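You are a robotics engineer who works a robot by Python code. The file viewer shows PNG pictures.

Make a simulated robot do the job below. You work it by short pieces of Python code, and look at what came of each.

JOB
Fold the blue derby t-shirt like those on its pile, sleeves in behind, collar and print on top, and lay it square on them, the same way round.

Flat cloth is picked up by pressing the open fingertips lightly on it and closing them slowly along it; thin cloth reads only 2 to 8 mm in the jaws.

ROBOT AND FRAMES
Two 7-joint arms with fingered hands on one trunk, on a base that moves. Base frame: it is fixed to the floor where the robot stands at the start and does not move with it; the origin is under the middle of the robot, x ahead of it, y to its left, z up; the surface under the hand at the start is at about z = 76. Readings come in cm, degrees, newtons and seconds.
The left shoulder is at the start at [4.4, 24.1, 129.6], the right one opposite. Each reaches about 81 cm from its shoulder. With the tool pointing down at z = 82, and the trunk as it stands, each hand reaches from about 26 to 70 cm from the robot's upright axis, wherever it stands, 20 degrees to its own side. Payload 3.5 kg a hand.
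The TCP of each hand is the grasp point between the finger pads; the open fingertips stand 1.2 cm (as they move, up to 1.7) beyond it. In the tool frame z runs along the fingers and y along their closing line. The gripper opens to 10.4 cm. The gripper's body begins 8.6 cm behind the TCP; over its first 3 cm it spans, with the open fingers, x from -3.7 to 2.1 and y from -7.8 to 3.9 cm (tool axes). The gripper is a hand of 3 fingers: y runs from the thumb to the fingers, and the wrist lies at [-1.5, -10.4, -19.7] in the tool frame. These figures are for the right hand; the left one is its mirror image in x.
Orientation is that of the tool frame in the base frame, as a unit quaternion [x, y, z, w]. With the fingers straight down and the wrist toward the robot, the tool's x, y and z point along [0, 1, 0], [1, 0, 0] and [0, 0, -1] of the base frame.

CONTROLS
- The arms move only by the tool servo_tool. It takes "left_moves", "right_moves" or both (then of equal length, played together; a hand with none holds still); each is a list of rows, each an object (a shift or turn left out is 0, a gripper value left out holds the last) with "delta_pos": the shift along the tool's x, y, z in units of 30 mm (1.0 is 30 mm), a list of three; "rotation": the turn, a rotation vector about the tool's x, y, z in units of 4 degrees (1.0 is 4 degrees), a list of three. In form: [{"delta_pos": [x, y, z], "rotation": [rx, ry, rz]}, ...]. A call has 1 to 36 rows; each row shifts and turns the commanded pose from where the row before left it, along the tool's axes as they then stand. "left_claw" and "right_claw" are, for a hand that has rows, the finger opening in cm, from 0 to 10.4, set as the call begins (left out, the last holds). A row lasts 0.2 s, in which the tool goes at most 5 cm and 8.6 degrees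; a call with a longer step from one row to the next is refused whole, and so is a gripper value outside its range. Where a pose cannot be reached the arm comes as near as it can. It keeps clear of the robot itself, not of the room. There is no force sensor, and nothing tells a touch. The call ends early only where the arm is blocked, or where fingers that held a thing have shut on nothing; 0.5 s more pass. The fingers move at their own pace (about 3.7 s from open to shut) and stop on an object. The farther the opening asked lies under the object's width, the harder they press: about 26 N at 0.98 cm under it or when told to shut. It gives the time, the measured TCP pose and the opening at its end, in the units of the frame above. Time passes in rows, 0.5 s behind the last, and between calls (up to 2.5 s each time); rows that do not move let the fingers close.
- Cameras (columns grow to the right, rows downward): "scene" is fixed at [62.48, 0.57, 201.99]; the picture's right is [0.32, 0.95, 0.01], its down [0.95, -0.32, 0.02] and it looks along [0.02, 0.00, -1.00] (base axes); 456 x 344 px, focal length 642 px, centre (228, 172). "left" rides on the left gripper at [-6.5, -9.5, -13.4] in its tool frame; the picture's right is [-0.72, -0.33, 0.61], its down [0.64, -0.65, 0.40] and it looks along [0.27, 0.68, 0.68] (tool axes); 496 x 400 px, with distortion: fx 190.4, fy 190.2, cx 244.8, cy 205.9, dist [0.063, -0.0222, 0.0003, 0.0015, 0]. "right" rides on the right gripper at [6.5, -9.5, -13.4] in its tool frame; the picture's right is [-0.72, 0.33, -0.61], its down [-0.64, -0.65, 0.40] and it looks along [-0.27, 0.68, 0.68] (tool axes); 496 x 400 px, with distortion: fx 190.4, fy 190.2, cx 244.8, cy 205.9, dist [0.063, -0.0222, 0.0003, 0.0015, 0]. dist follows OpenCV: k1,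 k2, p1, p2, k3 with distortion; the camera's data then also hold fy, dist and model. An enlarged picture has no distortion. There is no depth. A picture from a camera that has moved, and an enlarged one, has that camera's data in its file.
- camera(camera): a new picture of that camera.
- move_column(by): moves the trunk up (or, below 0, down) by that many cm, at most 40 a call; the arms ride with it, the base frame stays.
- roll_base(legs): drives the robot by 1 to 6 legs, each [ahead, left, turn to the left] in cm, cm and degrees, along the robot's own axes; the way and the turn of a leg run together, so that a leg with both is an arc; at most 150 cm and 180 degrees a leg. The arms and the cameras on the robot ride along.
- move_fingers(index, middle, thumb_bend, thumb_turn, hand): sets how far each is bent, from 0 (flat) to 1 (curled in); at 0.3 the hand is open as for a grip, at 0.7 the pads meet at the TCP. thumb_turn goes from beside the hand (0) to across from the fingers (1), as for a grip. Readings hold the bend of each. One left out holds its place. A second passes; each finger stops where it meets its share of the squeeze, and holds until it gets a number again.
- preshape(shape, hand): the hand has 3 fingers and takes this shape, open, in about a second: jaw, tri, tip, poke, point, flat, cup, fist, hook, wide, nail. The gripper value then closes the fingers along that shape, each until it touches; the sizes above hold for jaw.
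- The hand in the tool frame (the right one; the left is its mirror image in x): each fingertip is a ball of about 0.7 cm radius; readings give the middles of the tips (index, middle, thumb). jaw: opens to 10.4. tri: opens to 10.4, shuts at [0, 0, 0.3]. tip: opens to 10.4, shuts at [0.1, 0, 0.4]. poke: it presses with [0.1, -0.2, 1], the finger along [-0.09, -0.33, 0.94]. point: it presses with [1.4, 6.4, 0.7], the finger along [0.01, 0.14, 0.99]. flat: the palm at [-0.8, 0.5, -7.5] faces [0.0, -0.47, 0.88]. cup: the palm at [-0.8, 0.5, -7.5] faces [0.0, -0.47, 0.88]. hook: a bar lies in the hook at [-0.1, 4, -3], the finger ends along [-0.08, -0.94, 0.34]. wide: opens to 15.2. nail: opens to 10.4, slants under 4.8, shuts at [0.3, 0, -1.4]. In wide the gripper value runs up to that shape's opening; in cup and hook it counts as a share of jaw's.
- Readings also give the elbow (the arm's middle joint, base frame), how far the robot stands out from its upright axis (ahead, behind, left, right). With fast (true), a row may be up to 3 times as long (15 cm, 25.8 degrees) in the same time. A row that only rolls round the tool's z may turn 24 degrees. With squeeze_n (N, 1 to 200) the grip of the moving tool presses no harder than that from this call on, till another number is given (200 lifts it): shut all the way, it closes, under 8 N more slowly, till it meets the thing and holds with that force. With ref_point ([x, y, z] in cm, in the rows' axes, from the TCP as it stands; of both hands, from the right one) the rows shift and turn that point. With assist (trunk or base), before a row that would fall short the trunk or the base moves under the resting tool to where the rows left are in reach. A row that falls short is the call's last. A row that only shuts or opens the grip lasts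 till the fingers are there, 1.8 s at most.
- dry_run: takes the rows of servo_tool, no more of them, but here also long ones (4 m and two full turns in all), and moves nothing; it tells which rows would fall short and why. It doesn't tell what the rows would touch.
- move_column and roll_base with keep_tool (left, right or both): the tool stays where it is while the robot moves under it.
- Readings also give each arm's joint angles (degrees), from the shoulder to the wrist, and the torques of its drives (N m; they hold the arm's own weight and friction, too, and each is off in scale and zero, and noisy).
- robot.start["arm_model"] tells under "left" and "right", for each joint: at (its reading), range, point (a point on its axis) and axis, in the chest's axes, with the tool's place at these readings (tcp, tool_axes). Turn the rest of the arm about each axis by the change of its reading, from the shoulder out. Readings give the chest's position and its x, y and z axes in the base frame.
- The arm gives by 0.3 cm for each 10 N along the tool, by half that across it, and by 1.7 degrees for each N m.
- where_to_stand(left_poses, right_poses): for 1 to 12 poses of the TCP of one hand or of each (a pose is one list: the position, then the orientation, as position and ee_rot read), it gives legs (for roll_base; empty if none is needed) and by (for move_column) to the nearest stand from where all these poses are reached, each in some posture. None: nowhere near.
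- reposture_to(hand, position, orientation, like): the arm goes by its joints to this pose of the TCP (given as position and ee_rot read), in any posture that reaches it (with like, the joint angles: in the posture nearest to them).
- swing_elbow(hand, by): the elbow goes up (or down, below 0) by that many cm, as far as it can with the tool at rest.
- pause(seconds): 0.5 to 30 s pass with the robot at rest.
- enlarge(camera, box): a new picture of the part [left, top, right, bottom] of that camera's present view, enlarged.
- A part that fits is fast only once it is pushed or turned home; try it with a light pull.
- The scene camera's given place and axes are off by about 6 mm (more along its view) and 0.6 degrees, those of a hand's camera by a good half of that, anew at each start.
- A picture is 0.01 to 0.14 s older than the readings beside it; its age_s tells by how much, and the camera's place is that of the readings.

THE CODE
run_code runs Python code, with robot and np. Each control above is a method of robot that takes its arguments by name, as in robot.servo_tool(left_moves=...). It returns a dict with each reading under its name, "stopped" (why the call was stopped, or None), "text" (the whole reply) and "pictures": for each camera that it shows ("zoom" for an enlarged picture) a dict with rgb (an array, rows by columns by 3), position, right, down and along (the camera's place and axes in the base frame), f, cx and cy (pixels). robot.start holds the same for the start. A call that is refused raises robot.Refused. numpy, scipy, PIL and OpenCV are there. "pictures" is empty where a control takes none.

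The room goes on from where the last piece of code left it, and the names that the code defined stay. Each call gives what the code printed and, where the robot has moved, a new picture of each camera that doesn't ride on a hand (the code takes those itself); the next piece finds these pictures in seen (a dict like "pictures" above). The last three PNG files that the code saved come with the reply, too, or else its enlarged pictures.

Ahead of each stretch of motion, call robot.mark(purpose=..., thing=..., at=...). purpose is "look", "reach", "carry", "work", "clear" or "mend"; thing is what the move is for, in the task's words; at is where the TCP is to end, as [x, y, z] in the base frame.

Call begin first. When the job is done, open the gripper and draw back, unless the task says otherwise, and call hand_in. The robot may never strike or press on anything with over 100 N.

Request:
begin()

```text
The code runs in /workdir/runs/start0.
time_s: 0.0
left_position: [38.91, 12.81, 102.73]
left_ee_rot: [0.708, 0.706, 0.001, 0.001]
left_width: 10.38
left_shape: jaw
left_bend: [0.3, 0.3, 0.3, 0.97]
left_fingertips: [[-0.7, 5.8, 0.3], [1.12, 5.89, 0.4], [-0.02, -5.86, 0.21]]
left_joint angles: [52.7, 38.1, -64.4, 136.5, 27.4, -104.1, 74.8]
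left_joint torques: [10.26, 1.32, 4.91, 2.11, -0.52, 0.18, 0.04]
left_elbow: [24.3, 40.6, 113.9]
right_position: [44.85, -14.89, 98.22]
right_ee_rot: [0.707, 0.707, 0.0, 0.0]
right_width: 10.35
right_shape: jaw
right_bend: [0.3, 0.3, 0.3, 0.97]
right_fingertips: [[0.58, 5.77, 0.31], [-1.13, 5.91, 0.36], [0.01, -5.95, 0.25]]
right_joint angles: [27.4, 23.5, -35.1, 122.2, 10.7, -97.3, 41.6]
right_joint torques: [9.5, 1.0, 2.64, 4.6, -0.34, 0.45, -0.01]
right_elbow: [17.9, -34.6, 104.6]
trunk travel left (down, up): [-39.1, 36.3]
robot x, y, heading: [-0.33, -0.16, -0.4]
stands out: [52.0, 24.0, 48.0, 42.0]
chest position: [2.38, 0.0, 129.71]
chest axes: [[0.9978, 0.0, -0.0662], [0.0, 1.0, 0.0], [0.0662, 0.0, 0.9978]]
at 0 s; pictures: scene
```

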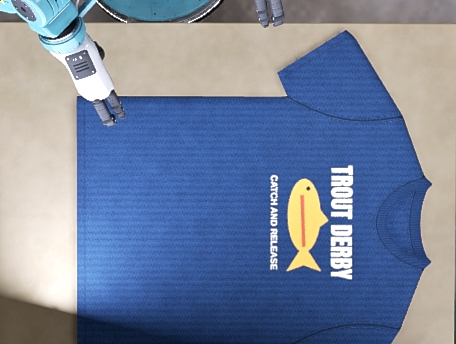

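```python
import numpy as np, json
from PIL import Image
print(robot.start.keys())
for k,v in robot.start.items():
    if k not in('pictures',): print(k, v if k!='text' else '')
p=robot.start['pictures']['scene']
print({k:v for k,v in p.items() if k!='rgb'})
L=robot.camera(camera='left'); R=robot.camera(camera='right')
for n,r in (('left',L),('right',R)):
    q=r['pictures'][n]; print({k:v for k,v in q.items() if k!='rgb'})
    Image.fromarray(q['rgb']).resize((992,800),Image.LANCZOS).save(n+'.png')
Image.fromarray(p['rgb']).resize((456*3,344*3),Image.LANCZOS).save('scene.png')
```

```text
dict_keys(['stopped', 'text', 'time_s', 'left_position', 'left_ee_rot', 'left_width', 'left_shape', 'left_bend', 'left_fingertips', 'left_joint angles', 'left_joint torques', 'left_elbow', 'right_position', 'right_ee_rot', 'right_width', 'right_shape', 'right_bend', 'right_fingertips', 'right_joint angles', 'right_joint torques', 'right_elbow', 'trunk travel left (down, up)', 'robot x, y, heading', 'stands out', 'chest position', 'chest axes', 'pictures', 'arm_model'])
stopped None
text 
time_s 0.0
left_position [38.91, 12.81, 102.73]
left_ee_rot [0.708, 0.706, 0.001, 0.001]
left_width 10.38
left_shape jaw
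left_bend [0.3, 0.3, 0.3, 0.97]
left_fingertips [[-0.7, 5.8, 0.3], [1.12, 5.89, 0.4], [-0.02, -5.86, 0.21]]
left_joint angles [52.7, 38.1, -64.4, 136.5, 27.4, -104.1, 74.8]
left_joint torques [10.26, 1.32, 4.91, 2.11, -0.52, 0.18, 0.04]
left_elbow [24.3, 40.6, 113.9]
right_position [44.85, -14.89, 98.22]
right_ee_rot [0.707, 0.707, 0.0, 0.0]
right_width 10.35
right_shape jaw
right_bend [0.3, 0.3, 0.3, 0.97]
right_fingertips [[0.58, 5.77, 0.31], [-1.13, 5.91, 0.36], [0.01, -5.95, 0.25]]
right_joint angles [27.4, 23.5, -35.1, 122.2, 10.7, -97.3, 41.6]
right_joint torques [9.5, 1.0, 2.64, 4.6, -0.34, 0.45, -0.01]
right_elbow [17.9, -34.6, 104.6]
trunk travel left (down, up) [-39.1, 36.3]
robot x, y, heading [-0.33, -0.16, -0.4]
stands out [52.0, 24.0, 48.0, 42.0]
chest position [2.38, 0.0, 129.71]
chest axes [[0.9978, 0.0, -0.0662], [0.0, 1.0, 0.0], [0.0662, 0.0, 0.9978]]
arm_model {'left': {'at': [52.71, 38.13, -64.36, 136.48, 27.42, -104.13, 74.78], 'range': [[-66.0, 170.0], [-23.0, 147.0], [-147.0, 147.0], [2.0, 144.0], [-164.0, 164.0], [-115.0, 115.0], [-172.0, 172.0]], 'point': [[2.0, 17.35, 0.0], [2.0, 24.05, 0.0], [7.66, 29.64, -4.31], [22.9, 40.64, -14.35], [25.89, 32.04, -12.16], [26.49, 14.32, -5.52], [30.09, 14.32, -9.68]], 'axis': [[0.0, -1.0, 0.0], [0.6058, 0.0, 0.7956], [-0.6259, -0.6174, 0.4765], [-0.3336, -0.3404, -0.8791], [-0.0316, 0.936, -0.3505], [-0.73, -0.2611, -0.6316], [-0.6544, 0.0002, 0.7562]], 'slides': [False, False, False, False, False, False, False], 'tcp': [38.24, 12.81, -24.5], 'tool_axes': [[0.0012, 1.0, 0.0008], [0.9977, -0.0012, 0.0675], [0.0675, 0.0007, -0.9977]]}, 'right': {'at': [27.41, 23.51, -35.11, 122.22, 10.71, -97.32, 41.59], 'range': [[-66.0, 170.0], [-23.0, 147.0], [-147.0, 147.0], [2.0, 144.0], [-164.0, 164.0], [-115.0, 115.0],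 [-172.0, 172.0]], 'point': [[2.0, -17.35, 0.0], [2.0, -24.05, 0.0], [5.82, -27.66, -7.37], [17.12, -34.57, -24.05], [23.69, -28.86, -20.6], [32.75, -16.39, -9.61], [36.34, -16.39, -13.78]], 'axis': [[0.0, -1.0, 0.0], [-0.8877, 0.0, -0.4604], [0.4222, -0.3989, -0.814], [0.3603, -0.7502, 0.5545], [0.4786, 0.6589, 0.5804], [0.5029, -0.7475, 0.434], [0.6529, -0.0005, -0.7575]], 'slides': [False, False, False, False, False, False, False], 'tcp': [44.46, -14.89, -28.61], 'tool_axes': [[-0.0001, 1.0, -0.0008], [0.9978, 0.0001, 0.0656], [0.0656, -0.0008, -0.9978]]}}
{'position': array([ 62.48,   0.57, 201.99]), 'right': array([0.3204, 0.9473, 0.0078]), 'down': array([ 0.947 , -0.3205,  0.0219]), 'along': array([ 2.320e-02,  3.000e-04, -9.997e-01]), 'f': 641.9, 'cx': 228.0, 'cy': 172.0, 'age_s': 0.093}
{'position': array([ 29.27,   6.36, 116.14]), 'right': array([-0.326 , -0.7179, -0.6151]), 'down': array([-0.6512,  0.6422, -0.4044]), 'along': array([ 0.6853,  0.2687, -0.6769]), 'f': 190.4, 'cx': 244.8, 'cy': 205.9, 'fy': 190.2, 'dist': array([ 0.063 , -0.0222,  0.0003,  0.0015,  0.    ]), 'model': 'radial', 'age_s': 0.084}
{'position': array([ 35.41,  -8.36, 111.56]), 'right': array([ 0.3263, -0.7193,  0.6133]), 'down': array([-0.6527, -0.6407, -0.4042]), 'along': array([ 0.6838, -0.2683, -0.6786]), 'f': 190.4, 'cx': 244.8, 'cy': 205.9, 'fy': 190.2, 'dist': array([ 0.063 , -0.0222,  0.0003,  0.0015,  0.    ]), 'model': 'radial', 'age_s': 0.096}
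at 0 s; pictures: left.png, right.png, scene.png
```

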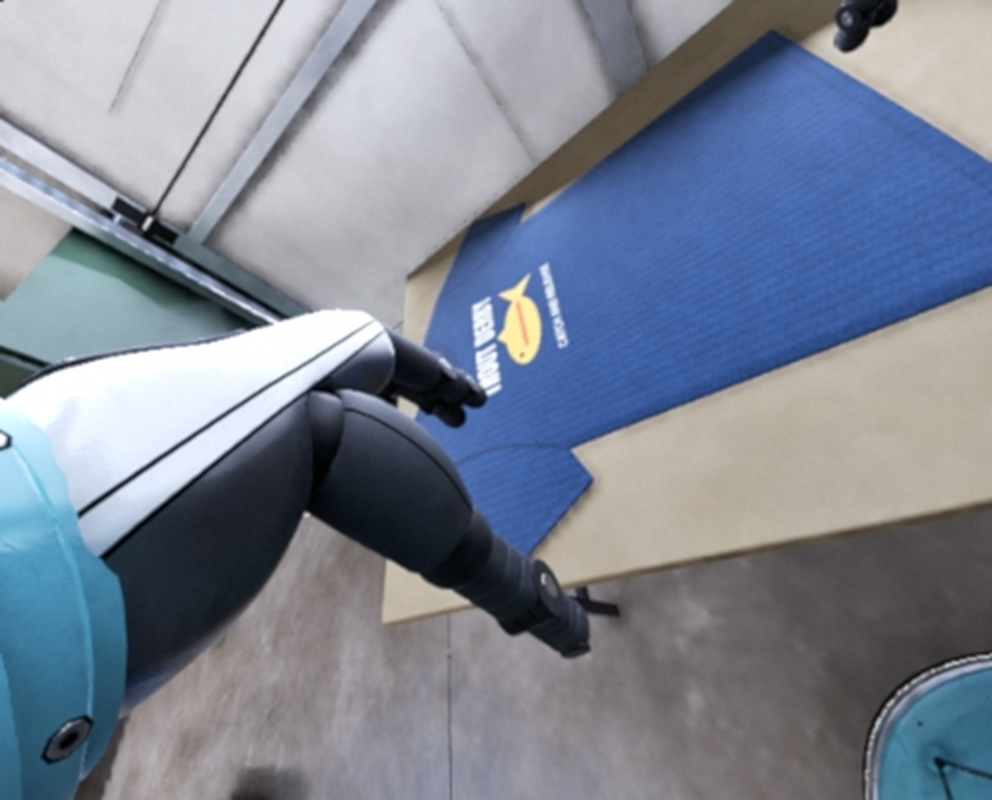

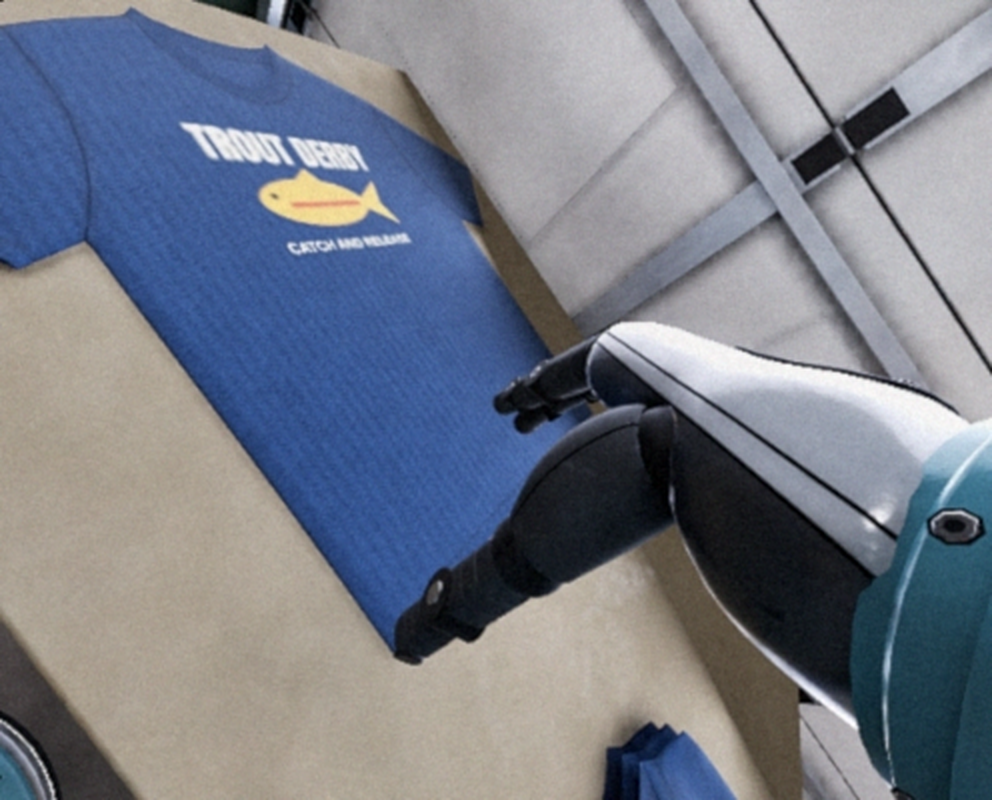

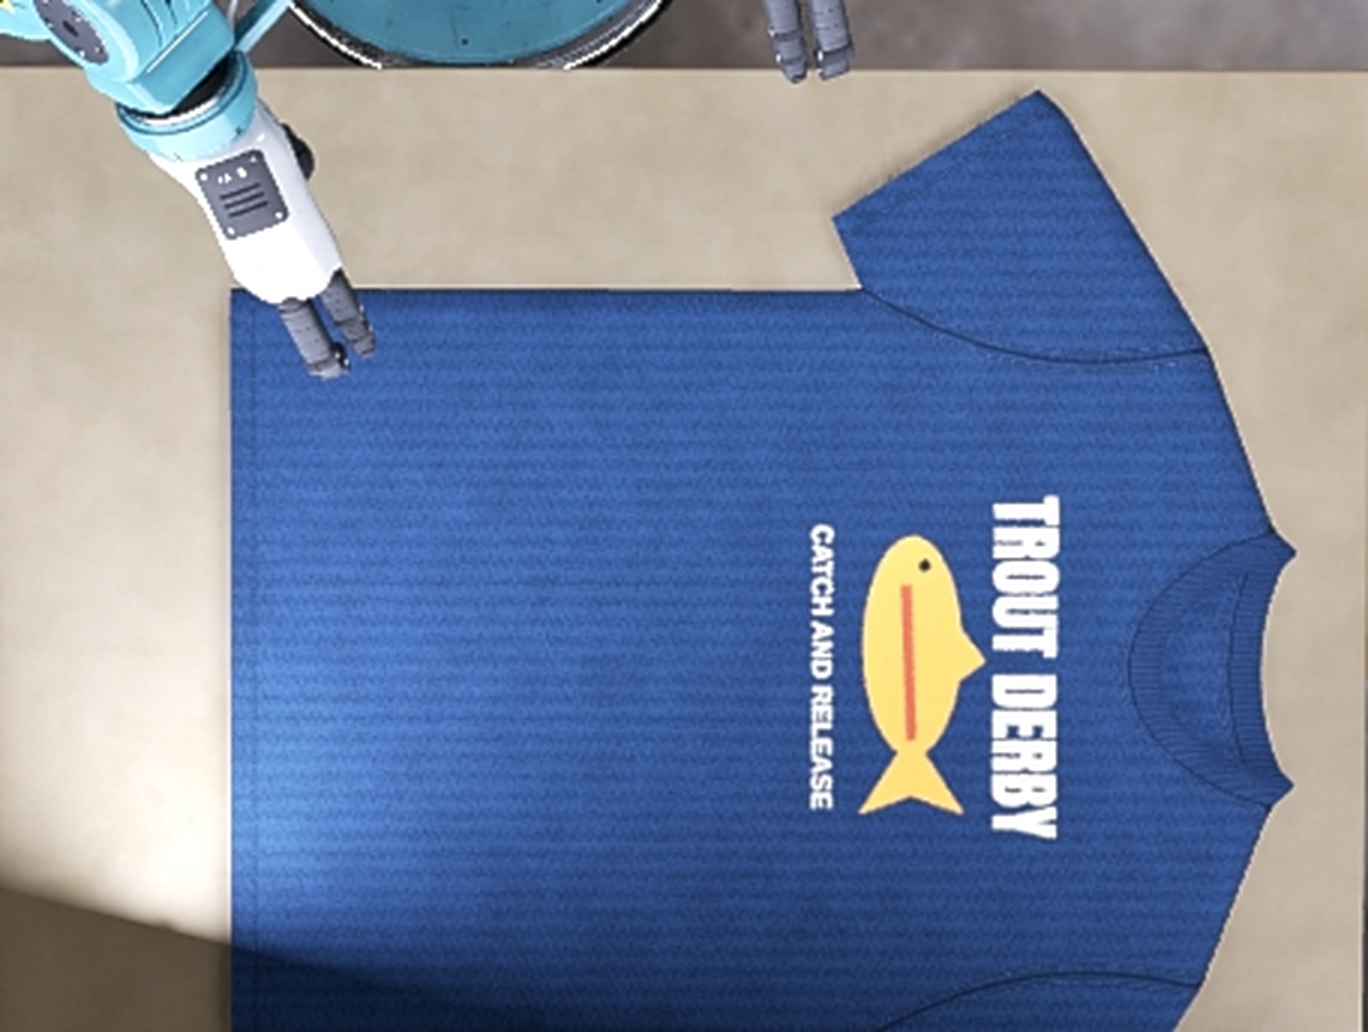

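```python
import cv2
from scipy.spatial.transform import Rotation as Rot
def proj(c,P):
    P=np.asarray(P,float); d=P-np.array(c['position'])
    x=d@np.array(c['right']); y=d@np.array(c['down']); z=d@np.array(c['along'])
    zz=np.where(z>1e-3,z,np.nan)
    x=x/zz;y=y/zz
    if 'dist' in c and c['dist'] is not None:
        k1,k2,p1,p2,k3=c['dist']; r2=x*x+y*y
        bad=r2>3.3
        g=1+k1*r2+k2*r2*r2+k3*r2**3
        x,y=x*g+2*p1*x*y+p2*(r2+2*x*x), y*g+p1*(r2+2*y*y)+2*p2*x*y
        x=np.where(bad,np.nan,x)
    return np.stack([c['cx']+c['f']*x, c['cy']+c.get('fy',c['f'])*y],-1)
def ray(c,px):
    px=np.array(px,float)
    if 'dist' in c and c['dist'] is not None:
        K=np.array([[c['f'],0,c['cx']],[0,c.get('fy',c['f']),c['cy']],[0,0,1]])
        xy=cv2.undistortPointsIter(px.reshape(1,1,2),K,np.array(c['dist'],float),None,None,(3,100,1e-9)).ravel()
    else: xy=np.array([(px[0]-c['cx'])/c['f'],(px[1]-c['cy'])/c['f']])
    return np.array(c['right'])*xy[0]+np.array(c['down'])*xy[1]+np.array(c['along'])
def hit(c,px,z=76):
    d=ray(c,px); o=np.array(c['position']); return o+d*(z-o[2])/d[2]
S0=robot.start['pictures']['scene']; L0=L['pictures']['left']; R0=R['pictures']['right']
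e1=hit(S0,(0,22.6)); e2=hit(S0,(455,23.6)); print(e1,e2)
h1=hit(S0,(77,96.5)); h2=hit(S0,(286,96.5)); h3=hit(S0,(77,340)); print(h1,h2,h3)
print(np.degrees(np.arctan2(*(e2-e1)[[1,0]])),np.degrees(np.arctan2(*(h2-h1)[[1,0]])),np.degrees(np.arctan2(*(h3-h1)[[1,0]])))
TH=np.radians(-18.7)
U=np.array([np.cos(TH),np.sin(TH),0]); V=np.array([-np.sin(TH),np.cos(TH),0]); Z=np.array([0,0,1.])
def B(u,v,z): return U*u+V*v+Z*z
def T(P): P=np.asarray(P,float); return np.array([P@U,P@V,P[2]])
def ortho(c,z=76,ur=(10,130),vr=(-90,90),s=7,grid=10):
    # picture: right = +v, down = +u (as the scene camera)
    us=np.arange(ur[0],ur[1],1/s); vs=np.arange(vr[0],vr[1],1/s)
    vv,uu=np.meshgrid(vs,us)
    P=uu[...,None]*U+vv[...,None]*V+z*Z
    px=np.nan_to_num(proj(c,P),nan=-100).astype(np.float32)
    im=cv2.remap(c['rgb'],px[...,0],px[...,1],cv2.INTER_CUBIC)
    if grid:
        ov=im.copy()
        for u in range(int(np.ceil(ur[0]/grid)*grid),int(ur[1]),grid):
            y=int((u-ur[0])*s); cv2.line(ov,(0,y),(im.shape[1],y),(255,255,0),1); cv2.putText(im,str(u),(2,y-2),0,0.45,(255,0,0),1);cv2.putText(ov,str(u),(2,y-2),0,0.45,(255,0,0),1)
        for v in range(int(np.ceil(vr[0]/grid)*grid),int(vr[1]),grid):
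            x=int((v-vr[0])*s); cv2.line(ov,(x,0),(x,im.shape[0]),(255,255,0),1); cv2.putText(im,str(v),(x+2,12),0,0.45,(255,0,0),1);cv2.putText(ov,str(v),(x+2,12),0,0.45,(255,0,0),1)
        im=cv2.addWeighted(im,0.7,ov,0.3,0)
    return im
def save(im,n): Image.fromarray(im).save(n)
save(ortho(S0),'o_s.png'); save(ortho(L0),'o_l.png'); save(ortho(R0),'o_r.png')
```

```text
[ 23.58945428 -32.13911443  76.        ] [52.11540156 52.04672218 76.        ]
[ 41.95789658 -22.62327517  76.        ] [55.0286354 16.1169335 76.       ] [ 87.23776332 -38.19910085  76.        ]
71.28130850202801 71.35588070683276 -18.982709621533317
at 0 s; pictures: o_s.png, o_l.png, o_r.png
```

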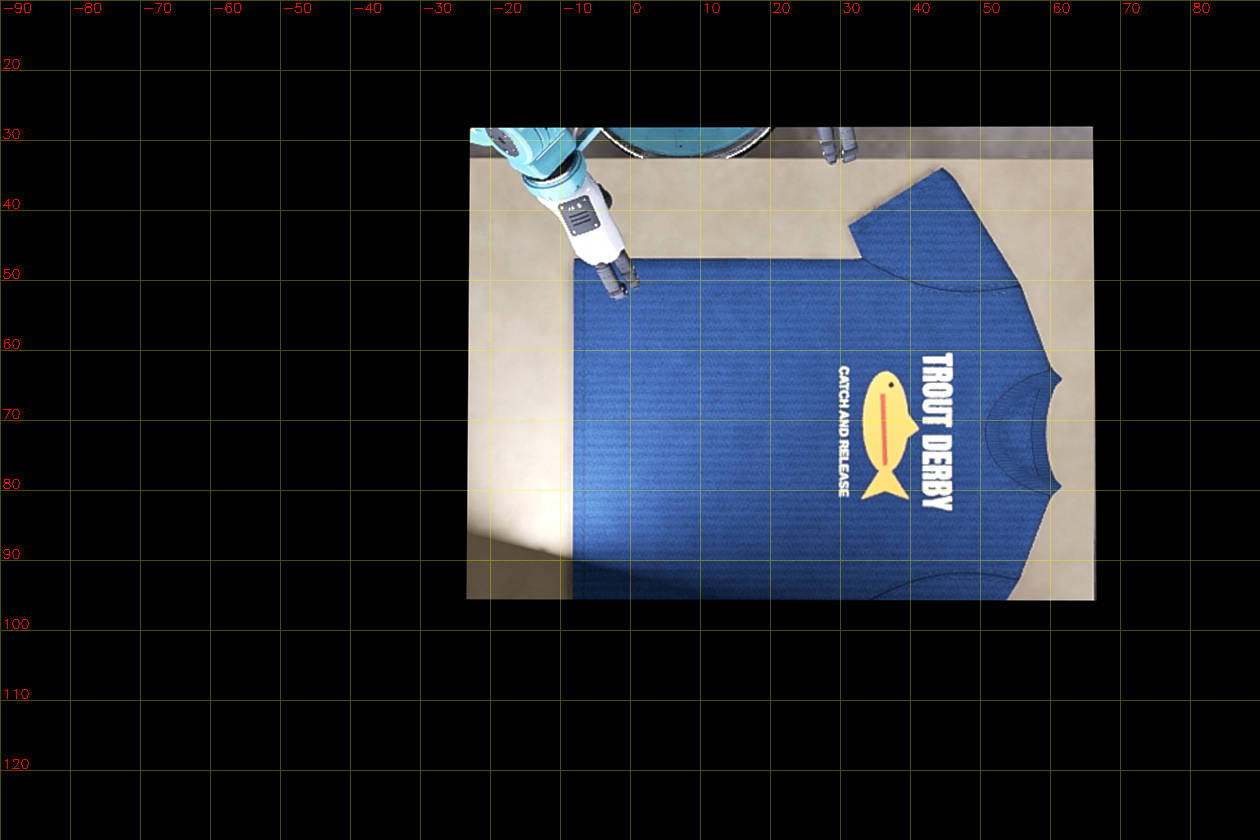

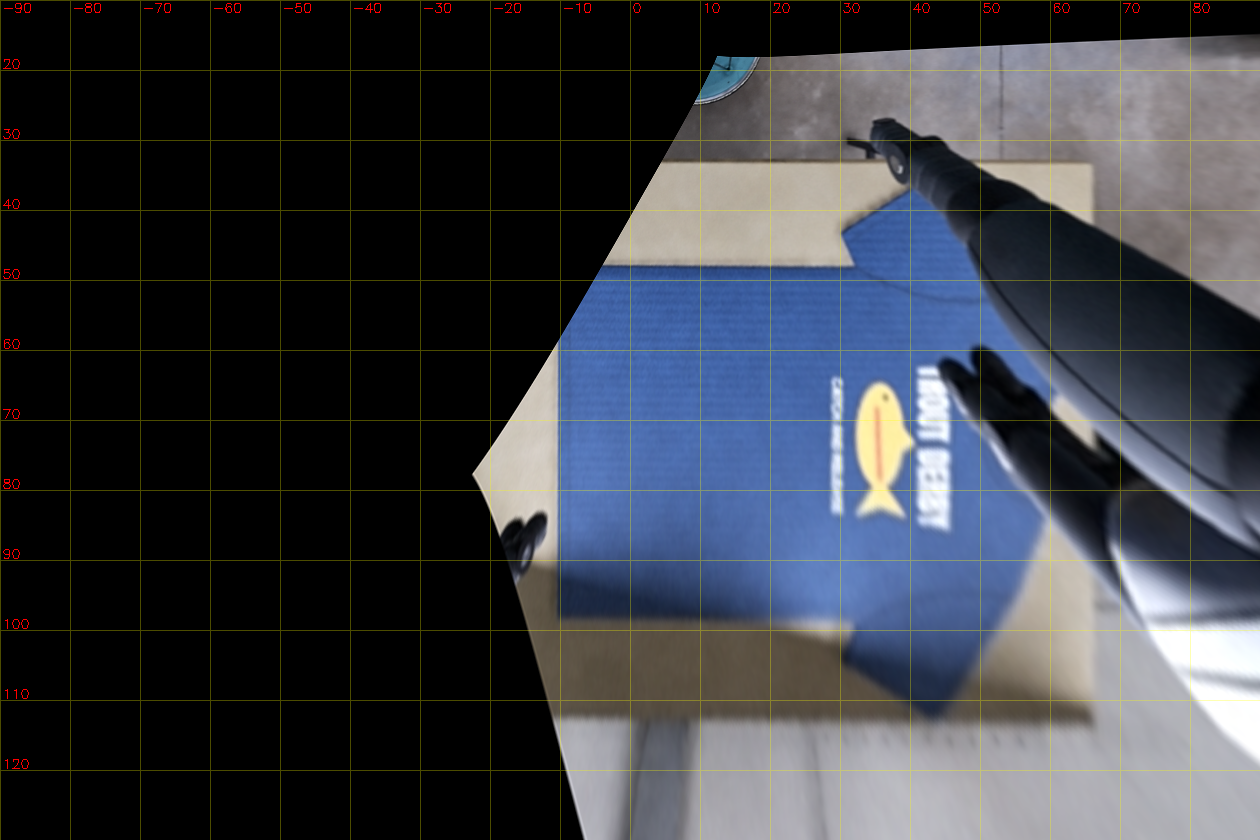

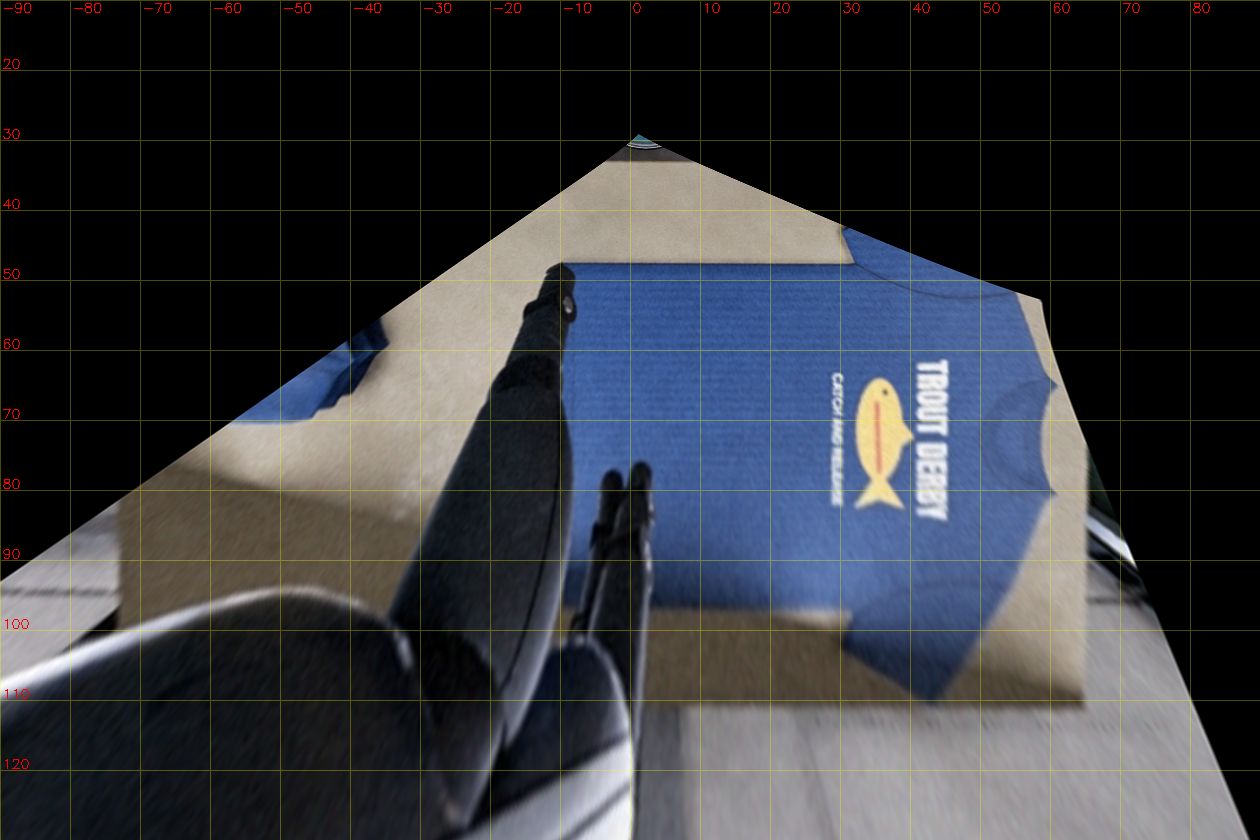

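```python
a=robot.enlarge(camera='right',box=[270,300,420,400])['pictures']['zoom']; save(a['rgb'],'z1.png'); print(a['rgb'].shape)
b=robot.enlarge(camera='scene',box=[300,100,456,300])['pictures']['zoom']; save(b['rgb'],'z2.png')
c=robot.enlarge(camera='scene',box=[240,10,400,130])['pictures']['zoom']; save(c['rgb'],'z3.png')
```

```text
(394, 496, 3)
at 0 s; pictures: z1.png, z2.png, z3.png
```

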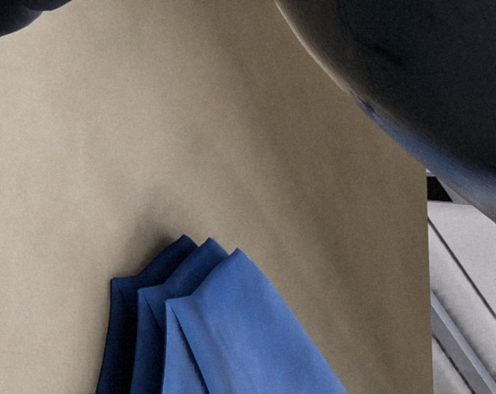

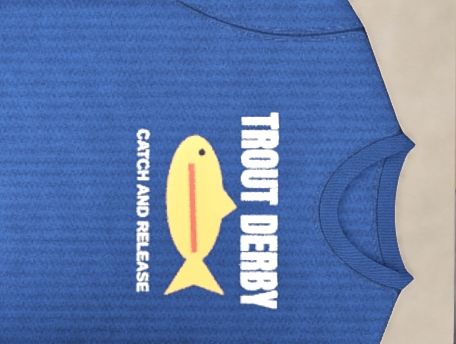

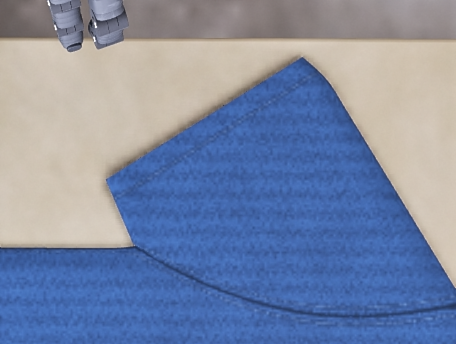

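```python
print('foot',T(hit(L0,(305,303),z=2)),T(hit(L0,(290,296),z=2)))
def show(r,keys=('time_s','stopped','left_position','left_ee_rot','left_width','right_position','right_ee_rot','right_width','robot x, y, heading','chest position')):
    for k in keys:
        if k in r:
            v=r[k]
            print(k,v, ('uvz',np.round(T(v),2).tolist()) if k.endswith('position') else '')
robot.mark(purpose='look',thing='the pile of folded t-shirts',at=[37.9,-28.2,98.2])
r=robot.roll_base(legs=[[0,0,-18.3]]); show(r)
R1=robot.camera(camera='right')['pictures']['right']; L1=robot.camera(camera='left')['pictures']['left']
Image.fromarray(R1['rgb']).resize((992,800),Image.LANCZOS).save('right.png')
save(ortho(R1,z=76),'o_r.png')
```

```text
foot [39.25124651 61.44777908  2.        ] [43.93487106 69.43529192  2.        ]
time_s 1.5 
stopped None 
left_position [40.98, -0.02, 102.73] ('uvz', [38.82, 13.12, 102.73])
left_ee_rot [0.811, 0.586, 0.0, 0.001] 
left_width 10.38 
right_position [37.92, -28.18, 98.22] ('uvz', [44.95, -14.53, 98.22])
right_ee_rot [0.811, 0.586, 0.0, 0.0] 
right_width 10.35 
robot x, y, heading [0.17, -0.08, -18.4] 
chest position [2.27, -0.72, 129.71] ('uvz', [2.38, 0.05, 129.71])
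at 2 s; pictures: scene, right.png, o_r.png
```

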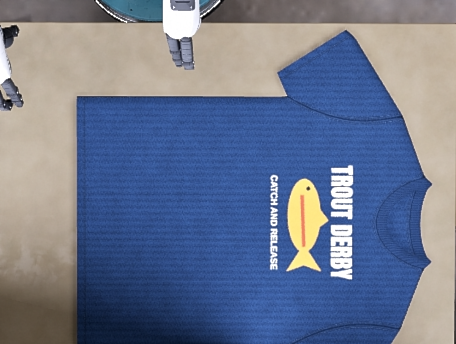

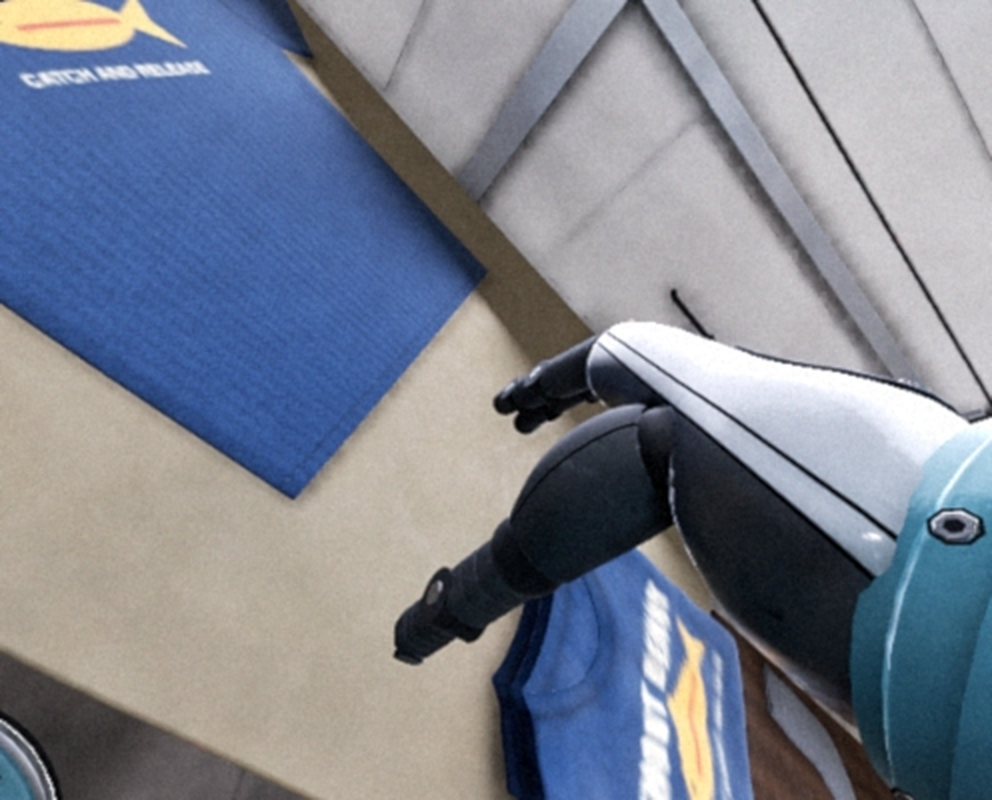

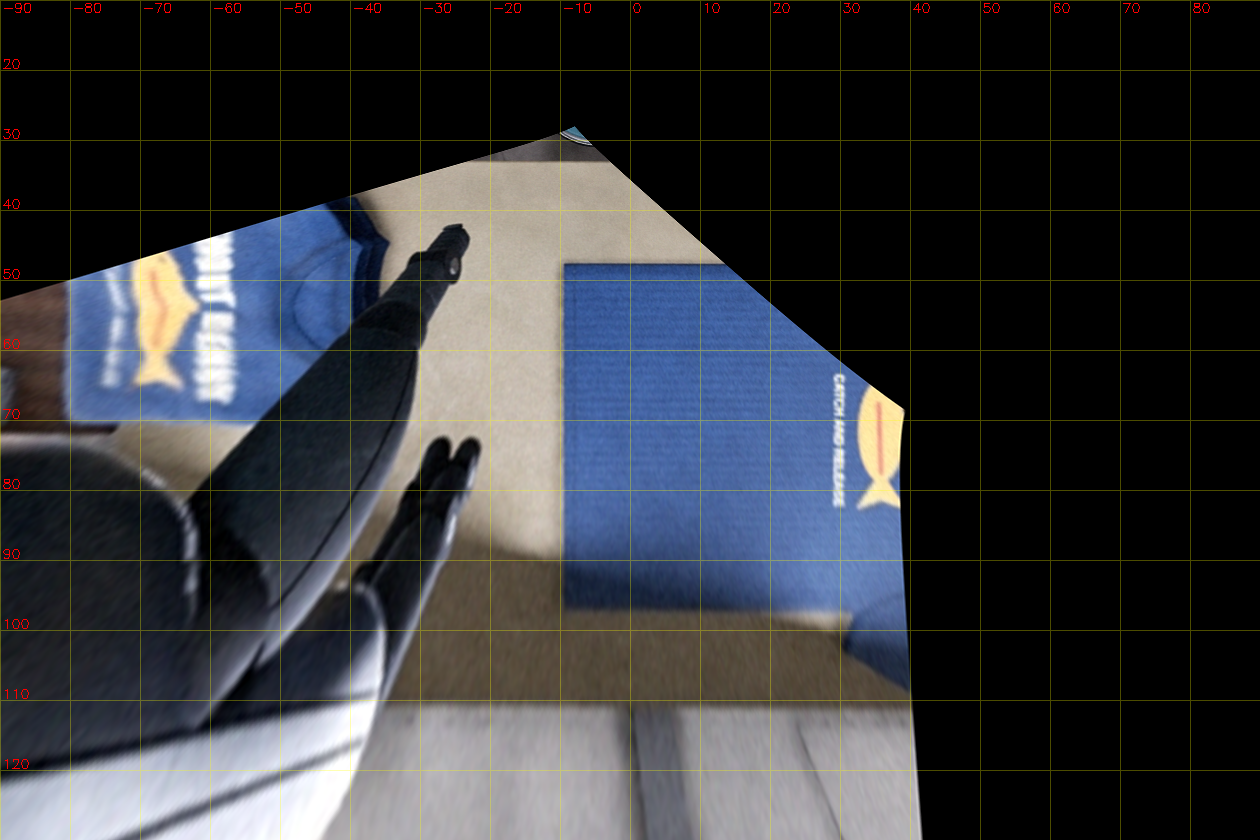

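```python
Zp=robot.enlarge(camera='right',box=[235,260,410,400])['pictures']['zoom']
Image.fromarray(Zp['rgb']).resize((Zp['rgb'].shape[1]*2,Zp['rgb'].shape[0]*2),Image.LANCZOS).save('z1.png')
print({k:v for k,v in Zp.items() if k!='rgb'},Zp['rgb'].shape)
print({k:v for k,v in a.items() if k!='rgb'})
Za=a
save(ortho(Zp,z=81,ur=(25,80),vr=(-85,-25),s=15,grid=5),'o_r.png')
Image.fromarray(L1['rgb']).resize((992,800),Image.LANCZOS).save('left.png')
```

```text
{'position': array([ 31.01, -19.  , 111.56]), 'right': array([ 0.0844, -0.7854,  0.6132]), 'down': array([-0.8209, -0.4036, -0.404 ]), 'along': array([ 0.5649, -0.4692, -0.6788]), 'f': 557.7, 'cx': 29.5, 'cy': -152.7, 'age_s': 0.109} (394, 496, 3)
{'position': array([ 35.41,  -8.36, 111.56]), 'right': array([ 0.3263, -0.7193,  0.6133]), 'down': array([-0.6527, -0.6407, -0.4042]), 'along': array([ 0.6838, -0.2683, -0.6786]), 'f': 657.4, 'cx': -82.7, 'cy': -280.8, 'age_s': 0.096}
at 2 s; pictures: z1.png, o_r.png, left.png
```

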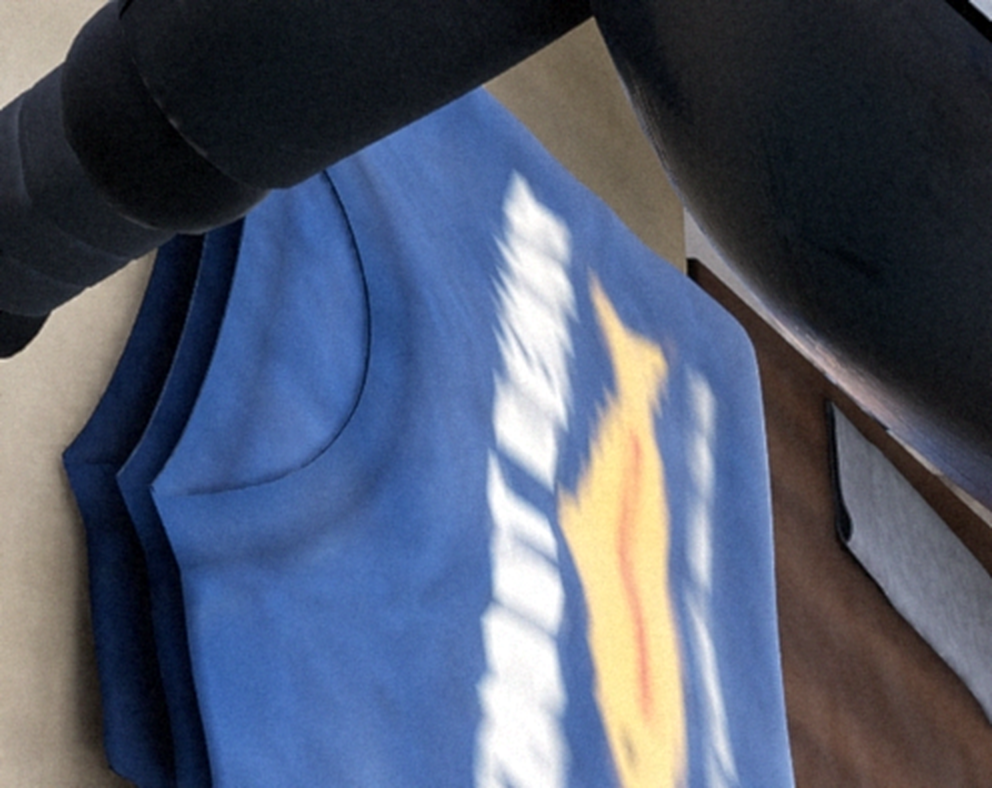

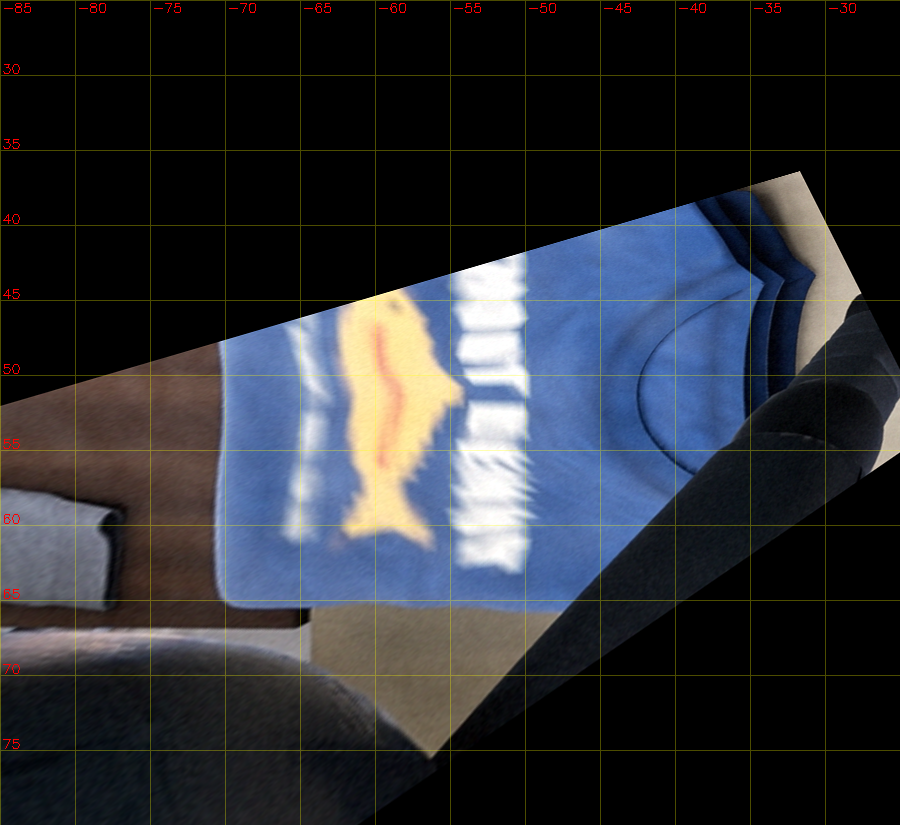

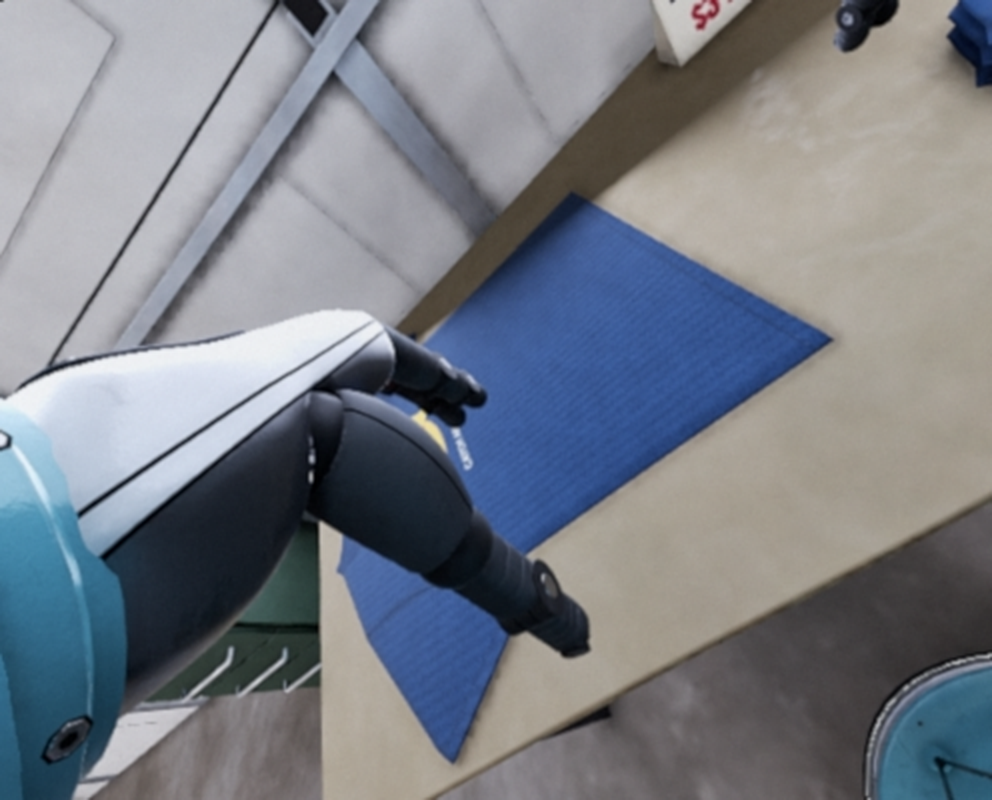

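```python
S1=seen['scene']
feat={'hemN':(47,-8.1),'armN':(46.8,33),'slvN':(42.2,31.2),'tipN':(34,44.7),'eye':(64.8,37.3),'tail1':(81,33.2),'tail2':(81,39.6),'colN':(64.1,61.5),'colF':(79.4,61.5),'fin':(71.1,41.2),'catch':(62.5,30.5),'T':(60.5,45),'Y':(82.6,45)}
def patch(c,u,v,z,h,s=12):
    return ortho(c,z=z,ur=(u-h,u+h),vr=(v-h,v+h),s=s,grid=0)
def gr(im):
    im=im.astype(np.float32); return cv2.GaussianBlur(im[...,0]*0.7+im[...,1]*0.3-im[...,2]*0.3,(0,0),2)
cams={'L0':L0,'R0':R0,'L1':L1,'R1':R1}
obs=[]
rows=[]
for n,(u,v) in feat.items():
    t=patch(S1,u,v,76,2.5); row=[cv2.resize(t,(100,100))]
    obs.append(('S',n,proj(S1,B(u,v,76))))
    for k,c in cams.items():
        im=patch(c,u+1,v-1,76,6)
        m=cv2.matchTemplate(gr(im),gr(t),cv2.TM_CCOEFF_NORMED); _,mx,_,loc=cv2.minMaxLoc(m)
        uu=u+1-6+loc[1]/12+2.5; vv=v-1-6+loc[0]/12+2.5
        row.append(cv2.resize(patch(c,uu,vv,76,2.5),(100,100)))
        print(n,k,round(mx,3),round(uu-u,2),round(vv-v,2))
        obs.append((k,n,proj(c,B(uu,vv,76)),mx))
    rows.append(np.vstack(row))
save(np.hstack(rows),'m.png')
```

```text
hemN L0 1.0 -1.58 0.75
hemN R0 0.953 0.92 -3.83
hemN L1 0.997 0.92 -2.0
hemN R1 0.996 0.67 -1.5
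armN L0 0.996 1.08 -1.08
armN R0 0.995 0.67 -1.08
armN L1 0.776 3.25 0.75
armN R1 0.0 -2.5 -4.5
slvN L0 0.992 0.75 -1.17
slvN R0 0.66 2.83 -0.25
slvN L1 0.554 3.08 -0.42
slvN R1 0.0 -2.5 -4.5
tipN L0 0.652 -2.25 2.5
tipN R0 0.0 -2.5 -4.5
tipN L1 0.957 0.58 -0.83
tipN R1 0.0 -2.5 -4.5
eye L0 0.985 1.75 -0.75
eye R0 0.994 1.08 -0.83
eye L1 0.841 -2.5 0.08
eye R1 1.0 -1.75 1.58
tail1 L0 0.96 2.42 -0.92
tail1 R0 0.981 1.25 -0.92
tail1 L1 0.728 1.83 0.58
tail1 R1 0.985 1.42 -0.67
tail2 L0 0.969 2.5 -0.58
tail2 R0 0.986 1.25 -0.83
tail2 L1 0.825 1.92 -1.5
tail2 R1 1.0 -1.67 2.25
colN L0 0.724 2.25 -1.0
colN R0 0.815 4.5 -1.67
colN L1 0.981 1.58 0.08
colN R1 0.0 -2.5 -4.5
colF L0 0.602 4.5 -3.25
colF R0 0.98 0.83 -0.83
colF L1 0.607 -2.5 2.5
colF R1 0.0 -2.5 -4.5
fin L0 0.964 2.08 -0.58
fin R0 0.986 1.17 -0.75
fin L1 0.414 4.5 -4.5
fin R1 1.0 0.08 1.42
catch L0 0.956 1.75 -1.0
catch R0 0.987 1.0 -0.92
catch L1 0.949 1.67 -0.75
catch R1 0.925 1.17 -0.67
T L0 0.86 1.67 -1.83
T R0 0.989 1.0 -0.75
T L1 0.671 2.67 1.0
T R1 0.0 -2.5 -4.5
Y L0 0.94 2.58 -0.42
Y R0 0.973 1.25 -0.75
Y L1 0.346 3.25 -4.5
Y R1 0.56 -1.17 -3.08
at 2 s; pictures: m.png
```

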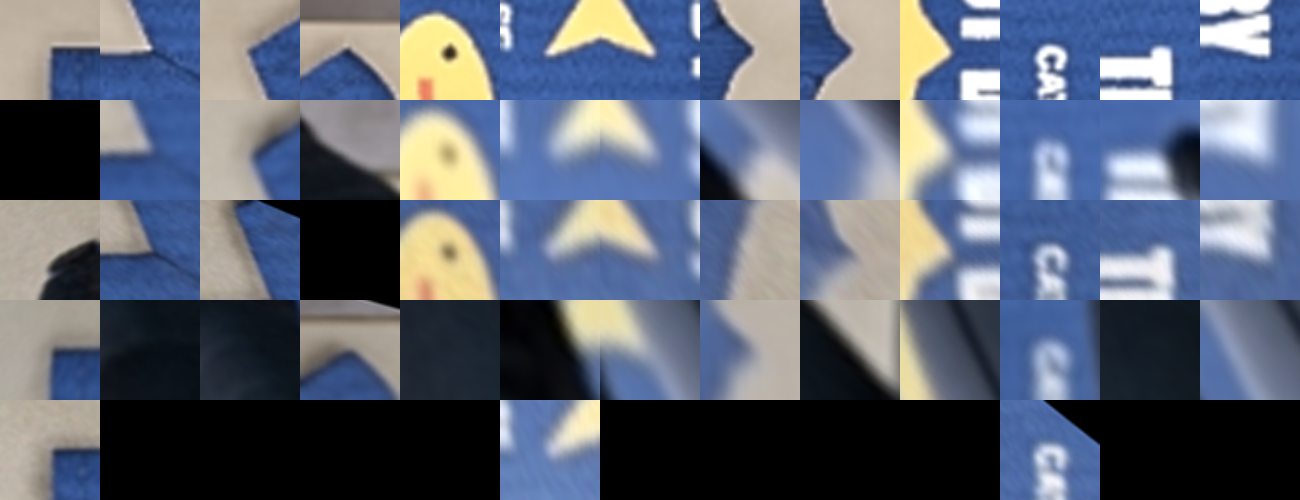

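```python
from scipy.optimize import least_squares
good={'hemN':['L1','R1'],'armN':['L0','R0'],'slvN':['L0'],'tipN':['L1'],'eye':['L0','R0'],'tail1':['L0','R0','R1'],'tail2':['L0','R0'],'colN':['L1'],'colF':['R0'],'fin':['L0','R0'],'catch':['L0','R0','L1','R1'],'T':['R0'],'Y':['L0','R0']}
O=[(o[0],o[1],o[2]) for o in obs if o[0]=='S' or o[0] in good[o[1]]]
# far hem corner
O+= [('L0','hemF',np.array([774/2-.5,30/2-.5])),('L1','hemF',np.array([573/2-.5,192/2-.5])),('R1','hemF',np.array([488/2-.5,271/2-.5]))]
names=list(feat)+['hemF']; f0=dict(feat); f0['hemF']=(96,-9)
def corr(c,p):
    Rm=np.array([c['right'],c['down'],c['along']]).T
    Rn=Rm@Rot.from_rotvec(np.radians(p[:3])).as_matrix()
    d=dict(c); d['position']=np.array(c['position'])+Rm@p[3:6]; d['right'],d['down'],d['along']=Rn.T
    return d
allc=dict(cams); allc['S']=S1
def res(x):
    pc={'S':x[0:6],'L':x[6:12],'R':x[12:18]}; z=x[18]; pts=x[19:].reshape(-1,2); r=[]
    cc={k:corr(c,pc[k[0]]) for k,c in allc.items()}
    for k,n,px in O:
        u,v=pts[names.index(n)]
        r+=list((proj(cc[k],B(u,v,z))-px)/(0.3 if k=='S' else 0.5))
    r+=list(x[0:3]/0.5)+list(x[3:6]/np.array([.5,.5,1.0]))
    for o in (6,12): r+=list(x[o:o+3]/0.3)+list(x[o+3:o+6]/0.3)
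    r.append((z-76)/1.0)
    return np.array(r)
x0=np.r_[np.zeros(18),76,np.array([f0[n] for n in names]).ravel()]
sol=least_squares(res,x0); x=sol.x
cov=np.linalg.inv(sol.jac.T@sol.jac); sd=np.sqrt(np.diag(cov))
print(np.round(x[:19],2)); print(np.round(sd[:19],2)); print(np.sqrt(np.mean(sol.fun**2)))
for n,p in zip(names,x[19:].reshape(-1,2)): print(n,np.round(p,2))
CP={'scene':x[0:6],'left':x[6:12],'right':x[12:18]}
def tri(pairs):
    A=np.zeros((3,3));b=np.zeros(3)
    for c,px in pairs:
        d=ray(c,px); d/=np.linalg.norm(d); M=np.eye(3)-np.outer(d,d); A+=M; b+=M@np.array(c['position'])
    return np.linalg.solve(A,b)
Zpc=corr(Zp,CP['right']); Zac=corr(Za,CP['right'])
for z in (81,81.5,82):
    print(z,'collar near',T(hit(Zpc,(151/2,486/2),z)).round(1),'collar far',T(hit(Zac,(166,300),z)).round(1),'shoulder far',T(hit(Zac,(239,247),z)).round(1),'foldcorner',T(hit(Zpc,(748/2,330/2),z)).round(1),'fold',T(hit(Zpc,(775/2,560/2),z)).round(1),'Y',T(hit(Zpc,(517/2,172/2),z)).round(1),'fin',T(hit(Zpc,(558/2,495/2),z)).round(1))
for z in (76.5,77,77.5,78):
    print(z,'bottom collar near',T(hit(Zpc,(62/2,457/2),z)).round(1),'collar far',T(hit(Zac,(111,279),z)).round(1),'shoulder far',T(hit(Zac,(185,235),z)).round(1),'sh near',T(hit(Zpc,(107/2,768/2),z)).round(1))
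```

```text
[-8.000e-02 -6.400e-01 -1.400e-01 -1.800e-01  3.000e-02 -2.400e-01
 -3.800e-01  3.100e-01  6.000e-02  8.000e-02 -1.100e-01  2.900e-01
  3.000e-02 -8.000e-02 -5.000e-02  7.000e-02  1.100e-01 -1.500e-01
  7.689e+01]
[0.24 0.21 0.19 0.43 0.45 0.63 0.16 0.17 0.15 0.21 0.19 0.2  0.17 0.18
 0.17 0.21 0.19 0.22 0.33]
0.47595190710760177
hemN [47.27 -9.63]
armN [47.06 31.27]
slvN [42.46 29.51]
tipN [34.34 42.85]
eye [64.95 35.62]
tail1 [81.05 31.58]
tail2 [81.02 37.94]
colN [64.18 59.57]
colF [79.33 59.6 ]
fin [71.19 39.5 ]
catch [62.71 28.89]
T [60.67 43.23]
Y [82.59 43.29]
hemF [95.05 -9.46]
81 collar near [ 43.8 -34.2  81. ] collar far [ 58.  -33.8  81. ] shoulder far [ 65.2 -39.   81. ] foldcorner [ 65.5 -70.1  81. ] fold [ 55.6 -70.7  81. ] Y [ 63.1 -50.6  81. ] fin [ 51.6 -54.3  81. ]
81.5 collar near [ 43.7 -33.8  81.5] collar far [ 57.6 -33.2  81.5] shoulder far [ 64.7 -38.3  81.5] foldcorner [ 65.  -69.1  81.5] fold [ 55.3 -69.7  81.5] Y [ 62.7 -49.9  81.5] fin [ 51.4 -53.5  81.5]
82 collar near [ 43.5 -33.4  82. ] collar far [ 57.3 -32.6  82. ] shoulder far [ 64.2 -37.6  82. ] foldcorner [ 64.5 -68.1  82. ] fold [ 55.  -68.7  82. ] Y [ 62.2 -49.3  82. ] fin [ 51.1 -52.8  82. ]
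76.5 bottom collar near [ 44.3 -34.1  76.5] collar far [ 58.7 -34.2  76.5] shoulder far [ 65.8 -39.5  76.5] sh near [ 37.9 -39.   76.5]
77 bottom collar near [ 44.2 -33.8  77. ] collar far [ 58.4 -33.7  77. ] shoulder far [ 65.4 -38.9  77. ] sh near [ 37.9 -38.6  77. ]
77.5 bottom collar near [ 44.  -33.4  77.5] collar far [ 58.1 -33.1  77.5] shoulder far [ 64.9 -38.3  77.5] sh near [ 37.8 -38.1  77.5]
78 bottom collar near [ 43.9 -33.   78. ] collar far [ 57.7 -32.6  78. ] shoulder far [ 64.5 -37.7  78. ] sh near [ 37.8 -37.7  78. ]
at 2 s; pictures: none, as the robot has not moved
```

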